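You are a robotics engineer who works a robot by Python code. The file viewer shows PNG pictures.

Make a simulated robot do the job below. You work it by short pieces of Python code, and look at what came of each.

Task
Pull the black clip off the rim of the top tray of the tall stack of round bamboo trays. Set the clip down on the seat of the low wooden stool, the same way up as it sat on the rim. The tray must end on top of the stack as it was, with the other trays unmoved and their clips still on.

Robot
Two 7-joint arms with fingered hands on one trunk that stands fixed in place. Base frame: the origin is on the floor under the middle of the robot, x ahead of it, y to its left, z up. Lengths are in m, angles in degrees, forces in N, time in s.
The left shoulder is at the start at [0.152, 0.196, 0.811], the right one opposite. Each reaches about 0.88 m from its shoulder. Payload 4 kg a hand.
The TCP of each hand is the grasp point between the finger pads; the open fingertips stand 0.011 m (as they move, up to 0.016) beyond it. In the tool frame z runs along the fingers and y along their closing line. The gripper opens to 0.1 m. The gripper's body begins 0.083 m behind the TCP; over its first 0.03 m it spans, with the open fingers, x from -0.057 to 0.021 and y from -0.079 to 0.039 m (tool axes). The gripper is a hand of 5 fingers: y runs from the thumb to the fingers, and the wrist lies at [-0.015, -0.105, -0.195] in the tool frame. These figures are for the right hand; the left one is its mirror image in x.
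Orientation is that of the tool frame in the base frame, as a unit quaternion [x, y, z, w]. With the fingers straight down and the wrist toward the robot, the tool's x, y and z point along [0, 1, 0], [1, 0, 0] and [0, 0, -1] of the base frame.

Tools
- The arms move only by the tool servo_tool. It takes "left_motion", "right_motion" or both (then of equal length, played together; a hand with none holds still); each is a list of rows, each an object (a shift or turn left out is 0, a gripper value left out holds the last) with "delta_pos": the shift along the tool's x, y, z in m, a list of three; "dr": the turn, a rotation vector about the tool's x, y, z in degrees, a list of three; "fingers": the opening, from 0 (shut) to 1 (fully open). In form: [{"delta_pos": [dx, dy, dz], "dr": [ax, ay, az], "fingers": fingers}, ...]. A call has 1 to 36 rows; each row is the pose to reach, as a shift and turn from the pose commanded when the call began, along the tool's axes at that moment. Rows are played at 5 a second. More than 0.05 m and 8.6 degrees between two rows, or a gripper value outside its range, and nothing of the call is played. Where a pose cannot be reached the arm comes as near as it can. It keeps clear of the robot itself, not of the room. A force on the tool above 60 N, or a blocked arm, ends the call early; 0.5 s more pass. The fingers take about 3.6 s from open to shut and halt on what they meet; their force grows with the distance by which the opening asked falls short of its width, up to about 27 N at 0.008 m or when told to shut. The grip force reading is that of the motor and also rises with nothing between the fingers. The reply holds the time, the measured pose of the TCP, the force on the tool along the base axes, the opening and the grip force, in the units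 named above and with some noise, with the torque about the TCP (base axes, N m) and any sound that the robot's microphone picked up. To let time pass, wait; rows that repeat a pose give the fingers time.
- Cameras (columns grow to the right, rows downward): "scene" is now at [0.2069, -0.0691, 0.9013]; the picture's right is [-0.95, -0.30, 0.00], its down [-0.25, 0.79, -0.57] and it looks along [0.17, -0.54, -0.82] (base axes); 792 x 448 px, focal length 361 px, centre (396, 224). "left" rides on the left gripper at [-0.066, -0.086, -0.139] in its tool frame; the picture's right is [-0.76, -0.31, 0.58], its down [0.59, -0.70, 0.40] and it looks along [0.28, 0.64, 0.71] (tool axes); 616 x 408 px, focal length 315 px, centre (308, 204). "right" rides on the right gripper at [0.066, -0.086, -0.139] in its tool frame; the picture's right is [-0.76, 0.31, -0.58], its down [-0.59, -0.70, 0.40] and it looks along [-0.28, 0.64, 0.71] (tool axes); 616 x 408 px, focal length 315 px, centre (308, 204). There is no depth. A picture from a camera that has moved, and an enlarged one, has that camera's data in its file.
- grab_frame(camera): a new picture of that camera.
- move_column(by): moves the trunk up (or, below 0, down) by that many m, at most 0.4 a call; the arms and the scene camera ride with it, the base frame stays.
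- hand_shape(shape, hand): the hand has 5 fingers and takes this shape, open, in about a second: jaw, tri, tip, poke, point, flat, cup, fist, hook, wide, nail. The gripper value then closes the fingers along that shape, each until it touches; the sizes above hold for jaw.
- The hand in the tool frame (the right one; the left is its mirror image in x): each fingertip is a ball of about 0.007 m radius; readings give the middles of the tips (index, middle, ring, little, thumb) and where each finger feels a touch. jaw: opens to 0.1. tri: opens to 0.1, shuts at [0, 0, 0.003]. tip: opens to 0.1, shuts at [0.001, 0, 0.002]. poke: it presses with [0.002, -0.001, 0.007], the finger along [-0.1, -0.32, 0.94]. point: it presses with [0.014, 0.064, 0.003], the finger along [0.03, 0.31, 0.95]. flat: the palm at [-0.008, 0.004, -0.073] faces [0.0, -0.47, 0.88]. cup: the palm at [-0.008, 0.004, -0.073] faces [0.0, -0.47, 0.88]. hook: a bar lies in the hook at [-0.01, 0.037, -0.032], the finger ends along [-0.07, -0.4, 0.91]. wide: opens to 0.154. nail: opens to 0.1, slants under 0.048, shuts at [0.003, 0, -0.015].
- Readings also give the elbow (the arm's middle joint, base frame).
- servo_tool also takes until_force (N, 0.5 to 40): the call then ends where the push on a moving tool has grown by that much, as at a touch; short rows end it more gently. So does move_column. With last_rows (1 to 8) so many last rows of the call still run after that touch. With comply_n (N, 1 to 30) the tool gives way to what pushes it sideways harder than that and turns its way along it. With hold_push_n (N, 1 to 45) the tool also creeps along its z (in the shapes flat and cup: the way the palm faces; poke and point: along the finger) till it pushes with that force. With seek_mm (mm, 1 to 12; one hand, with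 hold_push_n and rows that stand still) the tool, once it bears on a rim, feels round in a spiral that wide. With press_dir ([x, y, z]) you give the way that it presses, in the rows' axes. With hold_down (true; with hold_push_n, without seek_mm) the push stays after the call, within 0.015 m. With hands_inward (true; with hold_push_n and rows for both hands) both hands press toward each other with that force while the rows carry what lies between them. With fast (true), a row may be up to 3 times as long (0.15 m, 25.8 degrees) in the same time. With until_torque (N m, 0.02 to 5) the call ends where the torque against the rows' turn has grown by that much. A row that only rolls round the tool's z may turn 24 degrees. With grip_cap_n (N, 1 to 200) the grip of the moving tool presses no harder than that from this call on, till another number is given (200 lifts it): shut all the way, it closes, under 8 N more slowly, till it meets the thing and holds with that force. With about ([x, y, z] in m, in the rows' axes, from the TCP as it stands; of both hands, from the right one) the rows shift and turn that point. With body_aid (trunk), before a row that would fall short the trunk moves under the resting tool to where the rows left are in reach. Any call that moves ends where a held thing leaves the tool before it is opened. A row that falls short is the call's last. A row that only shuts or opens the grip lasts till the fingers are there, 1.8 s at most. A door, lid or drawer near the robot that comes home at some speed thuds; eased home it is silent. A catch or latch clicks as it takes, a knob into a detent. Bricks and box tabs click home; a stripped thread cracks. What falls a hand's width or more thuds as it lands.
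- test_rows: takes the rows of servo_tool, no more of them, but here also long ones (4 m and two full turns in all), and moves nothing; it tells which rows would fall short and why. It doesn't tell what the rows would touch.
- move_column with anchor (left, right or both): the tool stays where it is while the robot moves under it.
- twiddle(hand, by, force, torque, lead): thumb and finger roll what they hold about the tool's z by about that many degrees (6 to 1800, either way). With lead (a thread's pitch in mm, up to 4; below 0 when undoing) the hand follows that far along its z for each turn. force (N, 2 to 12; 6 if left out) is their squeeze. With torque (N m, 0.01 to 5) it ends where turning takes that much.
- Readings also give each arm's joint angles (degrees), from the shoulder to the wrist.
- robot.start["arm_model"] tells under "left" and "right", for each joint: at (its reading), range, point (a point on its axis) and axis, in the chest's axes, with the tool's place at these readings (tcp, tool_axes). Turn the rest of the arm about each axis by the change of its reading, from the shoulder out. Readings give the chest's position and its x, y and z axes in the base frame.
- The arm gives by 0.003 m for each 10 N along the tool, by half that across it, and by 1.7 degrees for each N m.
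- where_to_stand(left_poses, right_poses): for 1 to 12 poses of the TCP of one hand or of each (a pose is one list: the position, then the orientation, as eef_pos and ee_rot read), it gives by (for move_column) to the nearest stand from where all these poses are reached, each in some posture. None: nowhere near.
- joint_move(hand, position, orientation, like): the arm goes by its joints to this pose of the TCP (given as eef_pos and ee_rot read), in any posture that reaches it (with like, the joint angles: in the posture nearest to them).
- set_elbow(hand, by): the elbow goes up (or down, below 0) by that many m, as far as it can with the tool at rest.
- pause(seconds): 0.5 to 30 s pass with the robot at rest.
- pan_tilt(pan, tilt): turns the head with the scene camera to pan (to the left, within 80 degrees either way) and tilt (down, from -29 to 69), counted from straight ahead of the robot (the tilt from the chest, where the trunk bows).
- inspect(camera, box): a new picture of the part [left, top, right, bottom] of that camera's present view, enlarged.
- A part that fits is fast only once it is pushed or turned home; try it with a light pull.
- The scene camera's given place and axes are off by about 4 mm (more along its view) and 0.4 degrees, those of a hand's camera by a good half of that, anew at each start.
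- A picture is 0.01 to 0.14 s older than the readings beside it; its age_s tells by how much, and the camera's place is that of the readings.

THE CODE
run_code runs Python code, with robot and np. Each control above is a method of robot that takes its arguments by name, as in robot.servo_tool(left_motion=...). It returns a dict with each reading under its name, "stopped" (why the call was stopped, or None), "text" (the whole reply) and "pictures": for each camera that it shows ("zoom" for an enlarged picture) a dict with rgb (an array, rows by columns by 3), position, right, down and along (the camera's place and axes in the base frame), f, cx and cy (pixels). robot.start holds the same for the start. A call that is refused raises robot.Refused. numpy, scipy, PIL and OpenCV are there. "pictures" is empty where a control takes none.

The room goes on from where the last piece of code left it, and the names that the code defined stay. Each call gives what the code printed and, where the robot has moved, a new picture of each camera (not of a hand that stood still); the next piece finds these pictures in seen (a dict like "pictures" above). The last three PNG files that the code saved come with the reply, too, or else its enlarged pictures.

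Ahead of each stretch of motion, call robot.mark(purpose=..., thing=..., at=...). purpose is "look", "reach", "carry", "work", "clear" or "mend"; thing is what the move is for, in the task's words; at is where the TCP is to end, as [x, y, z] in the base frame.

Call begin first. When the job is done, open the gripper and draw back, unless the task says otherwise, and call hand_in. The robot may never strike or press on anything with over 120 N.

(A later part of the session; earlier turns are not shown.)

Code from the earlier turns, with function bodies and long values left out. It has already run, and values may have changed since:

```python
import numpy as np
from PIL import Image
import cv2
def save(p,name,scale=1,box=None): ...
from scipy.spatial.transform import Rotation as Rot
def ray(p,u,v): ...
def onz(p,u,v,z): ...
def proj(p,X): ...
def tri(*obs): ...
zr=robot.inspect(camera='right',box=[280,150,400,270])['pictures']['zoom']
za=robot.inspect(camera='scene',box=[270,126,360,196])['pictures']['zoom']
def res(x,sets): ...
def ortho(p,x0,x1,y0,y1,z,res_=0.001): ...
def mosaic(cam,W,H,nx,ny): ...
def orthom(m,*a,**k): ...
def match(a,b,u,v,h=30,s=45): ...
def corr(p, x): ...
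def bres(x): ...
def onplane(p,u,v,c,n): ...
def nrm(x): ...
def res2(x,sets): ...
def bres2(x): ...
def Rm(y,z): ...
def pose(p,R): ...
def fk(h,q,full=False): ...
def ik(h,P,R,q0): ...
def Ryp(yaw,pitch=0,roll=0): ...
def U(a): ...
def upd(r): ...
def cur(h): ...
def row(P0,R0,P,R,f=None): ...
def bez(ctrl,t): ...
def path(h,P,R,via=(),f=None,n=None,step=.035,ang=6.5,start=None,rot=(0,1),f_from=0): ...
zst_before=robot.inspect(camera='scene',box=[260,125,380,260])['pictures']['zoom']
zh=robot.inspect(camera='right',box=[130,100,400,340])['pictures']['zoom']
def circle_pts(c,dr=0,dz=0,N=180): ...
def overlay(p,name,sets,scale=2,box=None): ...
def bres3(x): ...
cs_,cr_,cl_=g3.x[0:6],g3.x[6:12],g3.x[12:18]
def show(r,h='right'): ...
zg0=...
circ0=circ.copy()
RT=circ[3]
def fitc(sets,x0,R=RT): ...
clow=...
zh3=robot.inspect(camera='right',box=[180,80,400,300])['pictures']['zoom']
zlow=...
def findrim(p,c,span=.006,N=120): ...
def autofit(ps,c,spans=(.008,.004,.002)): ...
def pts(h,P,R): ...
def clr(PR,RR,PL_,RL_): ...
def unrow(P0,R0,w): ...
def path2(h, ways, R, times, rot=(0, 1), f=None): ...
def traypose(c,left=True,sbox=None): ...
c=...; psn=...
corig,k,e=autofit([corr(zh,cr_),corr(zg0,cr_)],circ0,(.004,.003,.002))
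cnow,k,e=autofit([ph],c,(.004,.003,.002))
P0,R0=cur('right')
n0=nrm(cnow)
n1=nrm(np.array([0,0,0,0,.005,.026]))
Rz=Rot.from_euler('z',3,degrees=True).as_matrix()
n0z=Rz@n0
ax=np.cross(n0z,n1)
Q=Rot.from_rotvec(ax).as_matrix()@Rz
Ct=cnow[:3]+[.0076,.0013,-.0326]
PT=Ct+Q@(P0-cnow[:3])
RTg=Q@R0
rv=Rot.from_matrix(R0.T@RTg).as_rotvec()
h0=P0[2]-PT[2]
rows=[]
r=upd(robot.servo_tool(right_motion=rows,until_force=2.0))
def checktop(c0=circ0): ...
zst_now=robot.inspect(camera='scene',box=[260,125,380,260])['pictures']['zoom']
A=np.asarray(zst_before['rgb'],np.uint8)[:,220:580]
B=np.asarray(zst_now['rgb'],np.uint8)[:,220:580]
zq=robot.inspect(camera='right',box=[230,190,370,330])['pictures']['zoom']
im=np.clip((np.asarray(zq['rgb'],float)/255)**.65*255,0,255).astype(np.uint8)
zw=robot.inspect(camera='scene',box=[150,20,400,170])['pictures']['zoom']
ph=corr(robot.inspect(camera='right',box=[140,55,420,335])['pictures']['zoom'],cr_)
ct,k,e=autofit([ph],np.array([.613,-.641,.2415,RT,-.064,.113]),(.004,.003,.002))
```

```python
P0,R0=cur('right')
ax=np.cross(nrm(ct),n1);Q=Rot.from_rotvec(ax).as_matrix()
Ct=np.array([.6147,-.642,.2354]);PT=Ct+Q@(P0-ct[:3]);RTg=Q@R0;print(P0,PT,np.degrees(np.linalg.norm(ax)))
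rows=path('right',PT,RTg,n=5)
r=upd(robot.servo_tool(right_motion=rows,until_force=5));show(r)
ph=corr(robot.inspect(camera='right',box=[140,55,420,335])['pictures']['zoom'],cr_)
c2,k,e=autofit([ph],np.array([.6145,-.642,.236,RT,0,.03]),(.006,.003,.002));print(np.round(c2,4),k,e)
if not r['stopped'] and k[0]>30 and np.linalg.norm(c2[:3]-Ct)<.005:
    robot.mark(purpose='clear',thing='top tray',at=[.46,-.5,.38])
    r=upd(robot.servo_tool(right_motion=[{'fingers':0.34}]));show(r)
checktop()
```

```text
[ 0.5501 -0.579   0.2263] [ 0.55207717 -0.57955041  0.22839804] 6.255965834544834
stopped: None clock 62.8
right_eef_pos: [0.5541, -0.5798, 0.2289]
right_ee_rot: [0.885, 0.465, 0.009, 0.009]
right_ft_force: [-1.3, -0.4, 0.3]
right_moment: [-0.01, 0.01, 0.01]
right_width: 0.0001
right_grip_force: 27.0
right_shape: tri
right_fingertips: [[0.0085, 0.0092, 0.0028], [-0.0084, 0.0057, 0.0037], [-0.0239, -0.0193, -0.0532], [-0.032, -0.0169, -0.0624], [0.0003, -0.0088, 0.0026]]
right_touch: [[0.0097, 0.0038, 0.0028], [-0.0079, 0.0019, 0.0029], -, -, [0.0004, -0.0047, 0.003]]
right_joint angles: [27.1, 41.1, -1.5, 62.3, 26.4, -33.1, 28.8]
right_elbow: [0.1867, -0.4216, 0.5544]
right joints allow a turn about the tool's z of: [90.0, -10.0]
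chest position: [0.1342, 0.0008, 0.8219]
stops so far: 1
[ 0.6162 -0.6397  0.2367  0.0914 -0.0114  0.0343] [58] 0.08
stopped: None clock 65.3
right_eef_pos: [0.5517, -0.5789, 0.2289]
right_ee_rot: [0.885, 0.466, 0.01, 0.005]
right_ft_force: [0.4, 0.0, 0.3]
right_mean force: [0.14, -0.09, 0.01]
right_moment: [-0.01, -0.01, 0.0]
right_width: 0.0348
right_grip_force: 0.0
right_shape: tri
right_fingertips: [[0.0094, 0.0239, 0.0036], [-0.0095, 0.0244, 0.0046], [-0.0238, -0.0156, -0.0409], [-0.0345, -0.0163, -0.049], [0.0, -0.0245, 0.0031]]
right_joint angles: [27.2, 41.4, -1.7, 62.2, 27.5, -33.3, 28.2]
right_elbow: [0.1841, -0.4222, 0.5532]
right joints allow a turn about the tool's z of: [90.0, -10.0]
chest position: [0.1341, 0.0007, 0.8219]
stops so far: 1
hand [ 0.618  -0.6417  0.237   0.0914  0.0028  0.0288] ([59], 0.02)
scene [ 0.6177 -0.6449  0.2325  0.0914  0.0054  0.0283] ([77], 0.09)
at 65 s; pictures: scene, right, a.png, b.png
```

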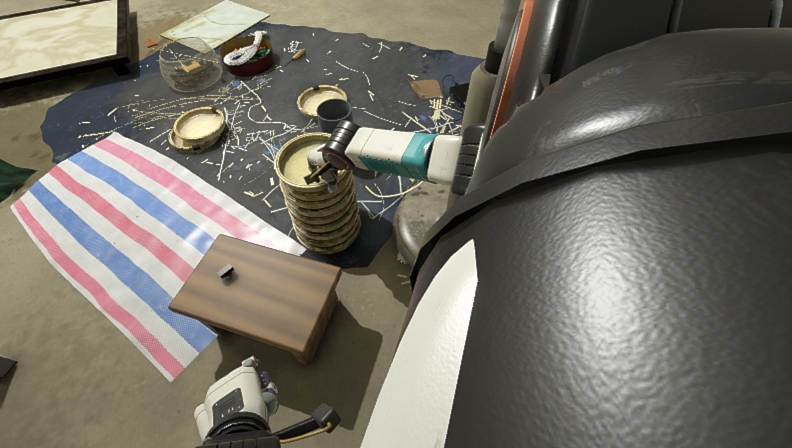

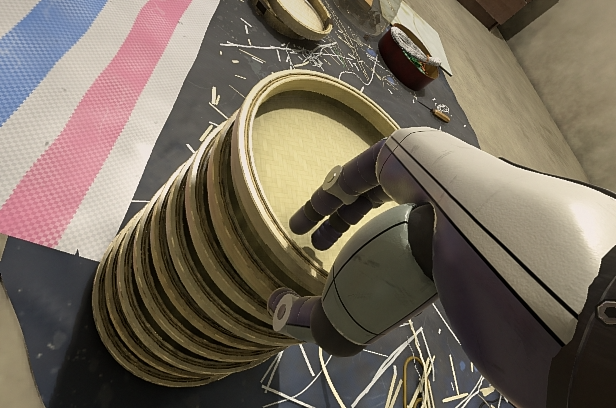

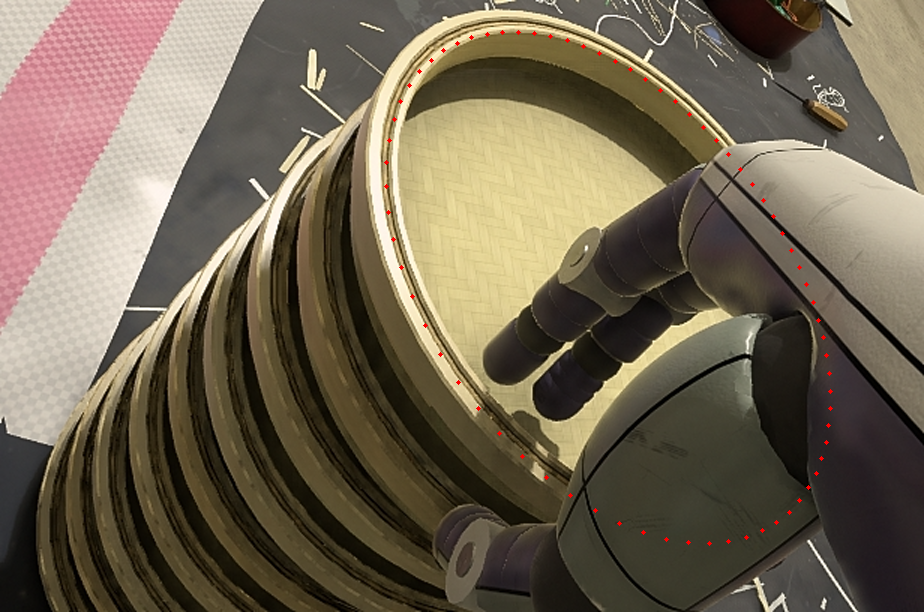

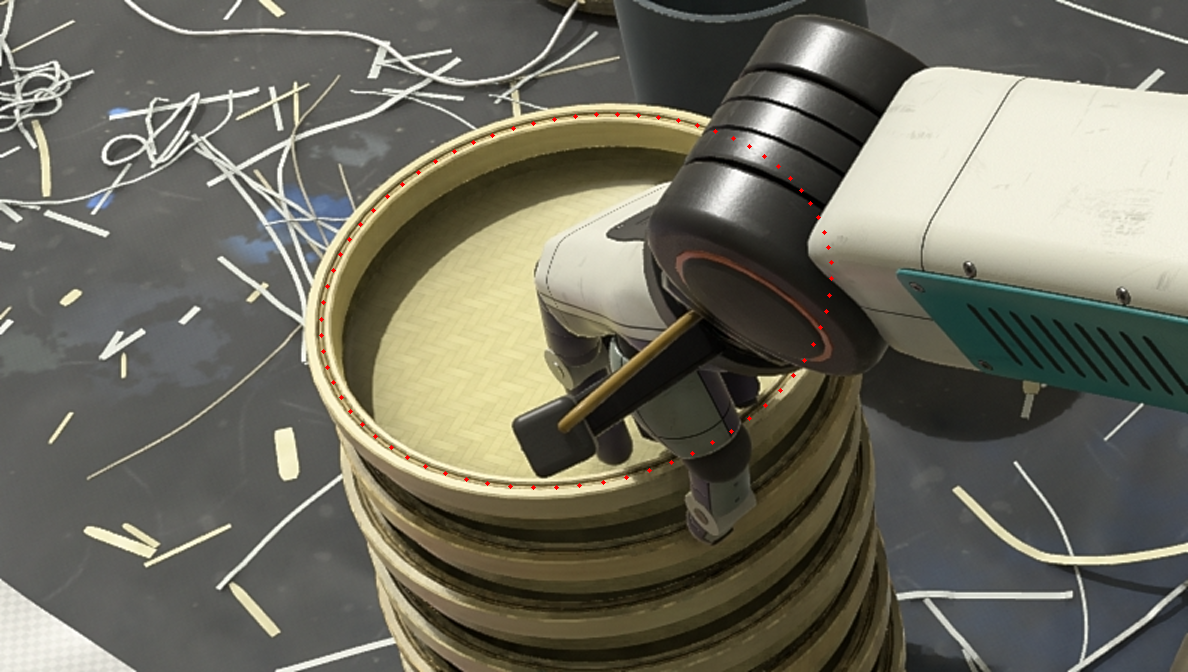

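```python
P0,R0=cur('right');PE=np.array([.39,-.505,.385])
robot.mark(purpose='clear',thing='top tray',at=[float(a) for a in PE])
rows=path2('right',[P0+[0,0,.045],PE],Ryp(-12,0),[4,15],rot=(4,15))
for a in rows[4:]: a['fingers']=1.0
t=robot.test_rows(right_motion=rows);print(t['text'])
if t['text'].startswith('every row'):
    r=upd(robot.servo_tool(right_motion=rows));show(r,'both')
zst_now=robot.inspect(camera='scene',box=[260,125,380,260])['pictures']['zoom']
A=np.asarray(zst_before['rgb'],np.uint8)[:,220:580];B=np.asarray(zst_now['rgb'],np.uint8)[:,220:580]
Image.fromarray(cv2.resize(np.hstack([A,B]),None,fx=2,fy=2,interpolation=cv2.INTER_CUBIC)).save('a.png')
zb=robot.inspect(camera='scene',box=[270,126,360,196])['pictures']['zoom']
print('before',autofit([corr(za,cs_)],circ0,(.004,.002)));print('after',autofit([corr(zb,cs_)],circ0,(.004,.002)))
zk=robot.inspect(camera='scene',box=[195,250,260,295])['pictures']['zoom'];save(zk,'b.png')
pr=robot.grab_frame(camera='right')['pictures']['right'];u,v=proj(pr,np.array([.681,-.308,.188]));print(u,v)
if 30<u<586 and 25<v<380:
    save(robot.inspect(camera='right',box=[int(u-30),int(v-25),int(u+30),int(v+25)])['pictures']['zoom'],'c.png')
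else:
    save(robot.inspect(camera='left',box=[265,55,345,120])['pictures']['zoom'],'c.png')
```

```text
every row is in reach
right fingertips at the last pose, as now bent (base frame): [[0.416, -0.501, 0.381], [0.412, -0.519, 0.381], [0.37, -0.525, 0.426], [0.368, -0.535, 0.434], [0.366, -0.5, 0.382]]
stopped: None clock 68.7
left_eef_pos: [0.4083, -0.0878, 0.337]
left_ee_rot: [0.889, 0.458, 0.003, -0.014]
left_ft_force: [-0.1, 0.5, 0.4]
left_moment: [-0.02, -0.01, 0.0]
left_width: 0.0931
left_grip_force: 0.1
left_shape: point
left_fingertips: [[-0.0148, 0.0616, -0.0037], [0.009, -0.019, -0.0445], [0.0228, -0.0226, -0.0518], [0.0341, -0.0186, -0.0546], [-0.0181, 0.0304, -0.0253]]
left_joint angles: [35.3, 17.2, -65.1, 117.2, -4.7, -75.1, 33.5]
left_elbow: [0.2177, 0.2695, 0.4844]
right_eef_pos: [0.3901, -0.5052, 0.3843]
right_ee_rot: [0.777, 0.629, 0.001, 0.0]
right_ft_force: [-0.3, 0.9, 0.7]
right_moment: [0.01, 0.04, -0.03]
right_width: 0.1001
right_grip_force: 0.1
right_shape: tri
right_fingertips: [[0.0091, 0.0569, -0.0003], [-0.0091, 0.0571, 0.0042], [-0.0238, -0.0156, -0.0409], [-0.0345, -0.0163, -0.049], [0.0001, -0.0579, 0.0027]]
right_joint angles: [-34.7, 51.1, 35.7, 115.6, 46.6, -36.0, 20.2]
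right_elbow: [-0.0126, -0.4739, 0.6946]
right joints allow a turn about the tool's z of: [270.0, -20.0]
chest position: [0.1348, 0.0002, 0.8218]
stops so far: 1
before (array([ 0.61629737, -0.6444198 ,  0.2324075 ,  0.09135742,  0.00563004,
        0.02623895]), [113], 0.07)
after (array([ 0.61727232, -0.6444959 ,  0.23287947,  0.09135742,  0.00456973,
        0.02756312]), [103], 0.05)
122.07467087809945 40.27849327508295
at 69 s; pictures: scene, right, a.png, b.png, c.png
```

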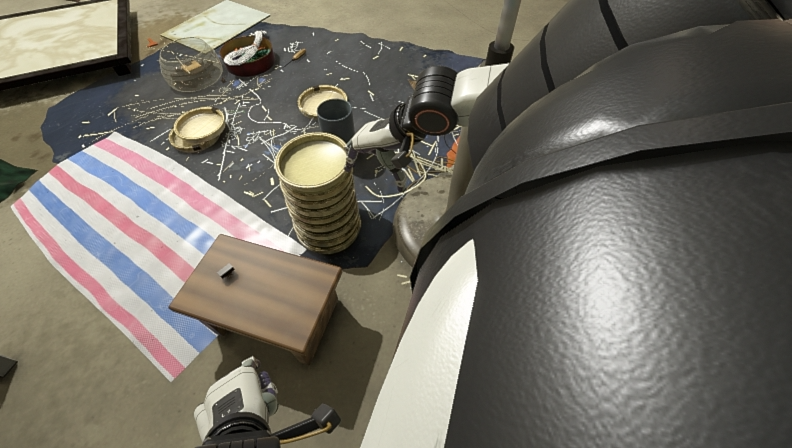

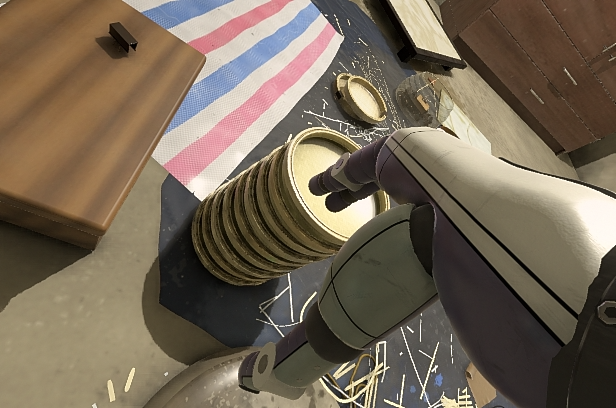

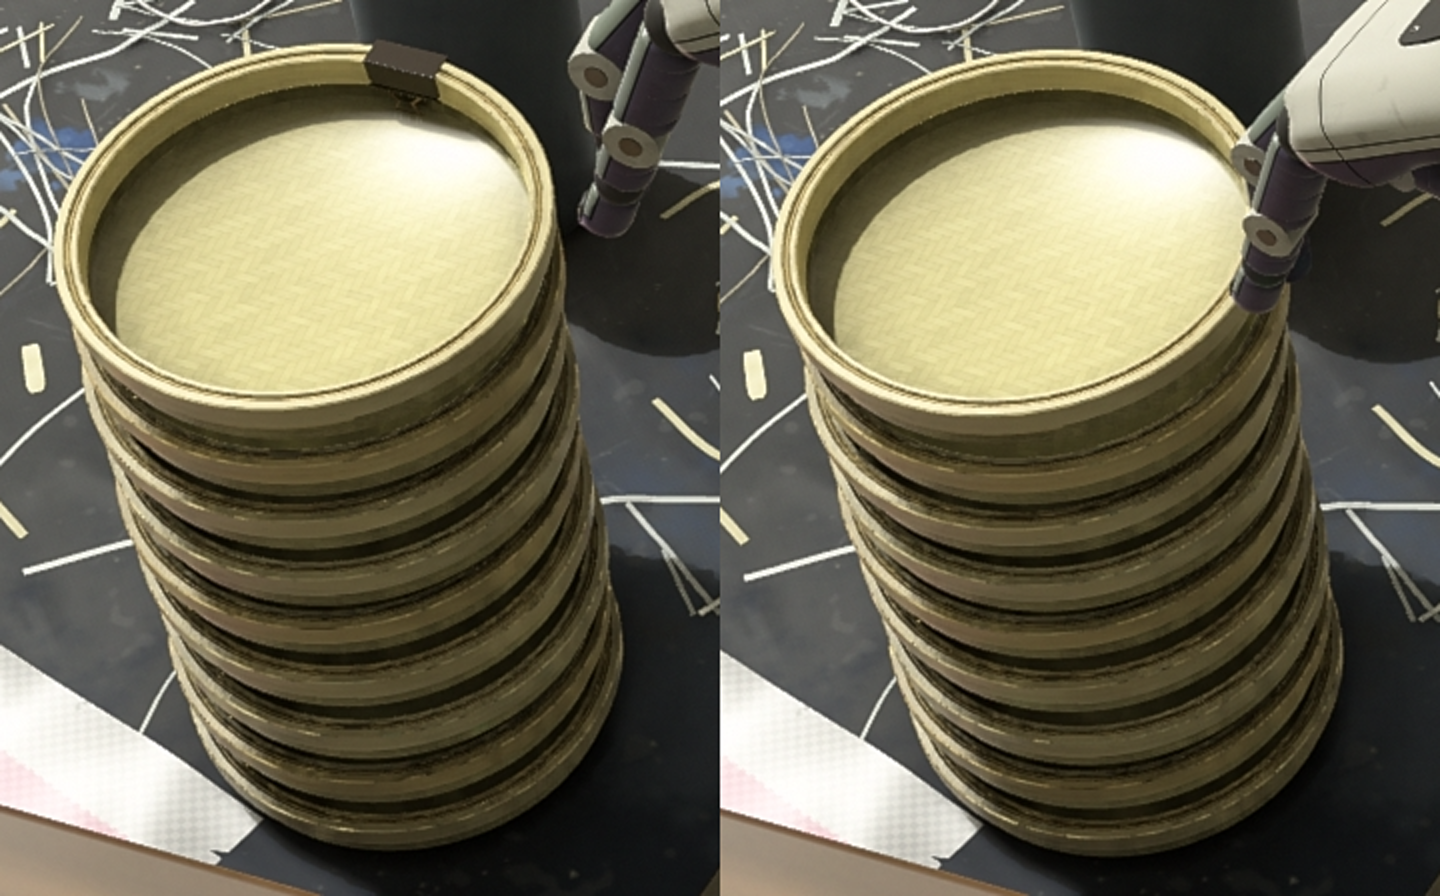

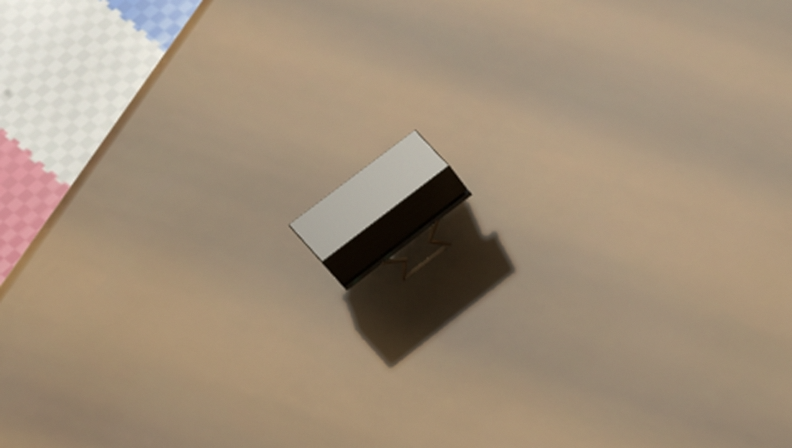

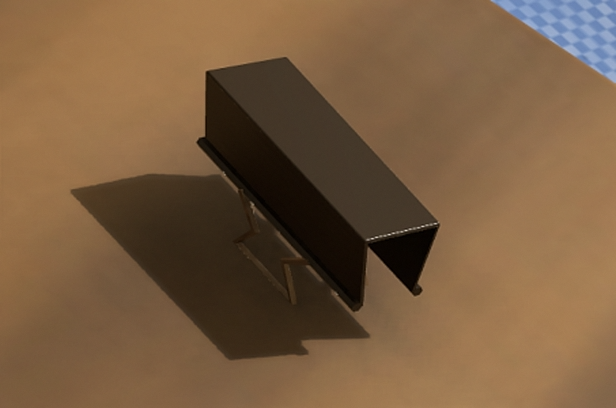

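Request:
hand_in()

```text
Handed in.
```

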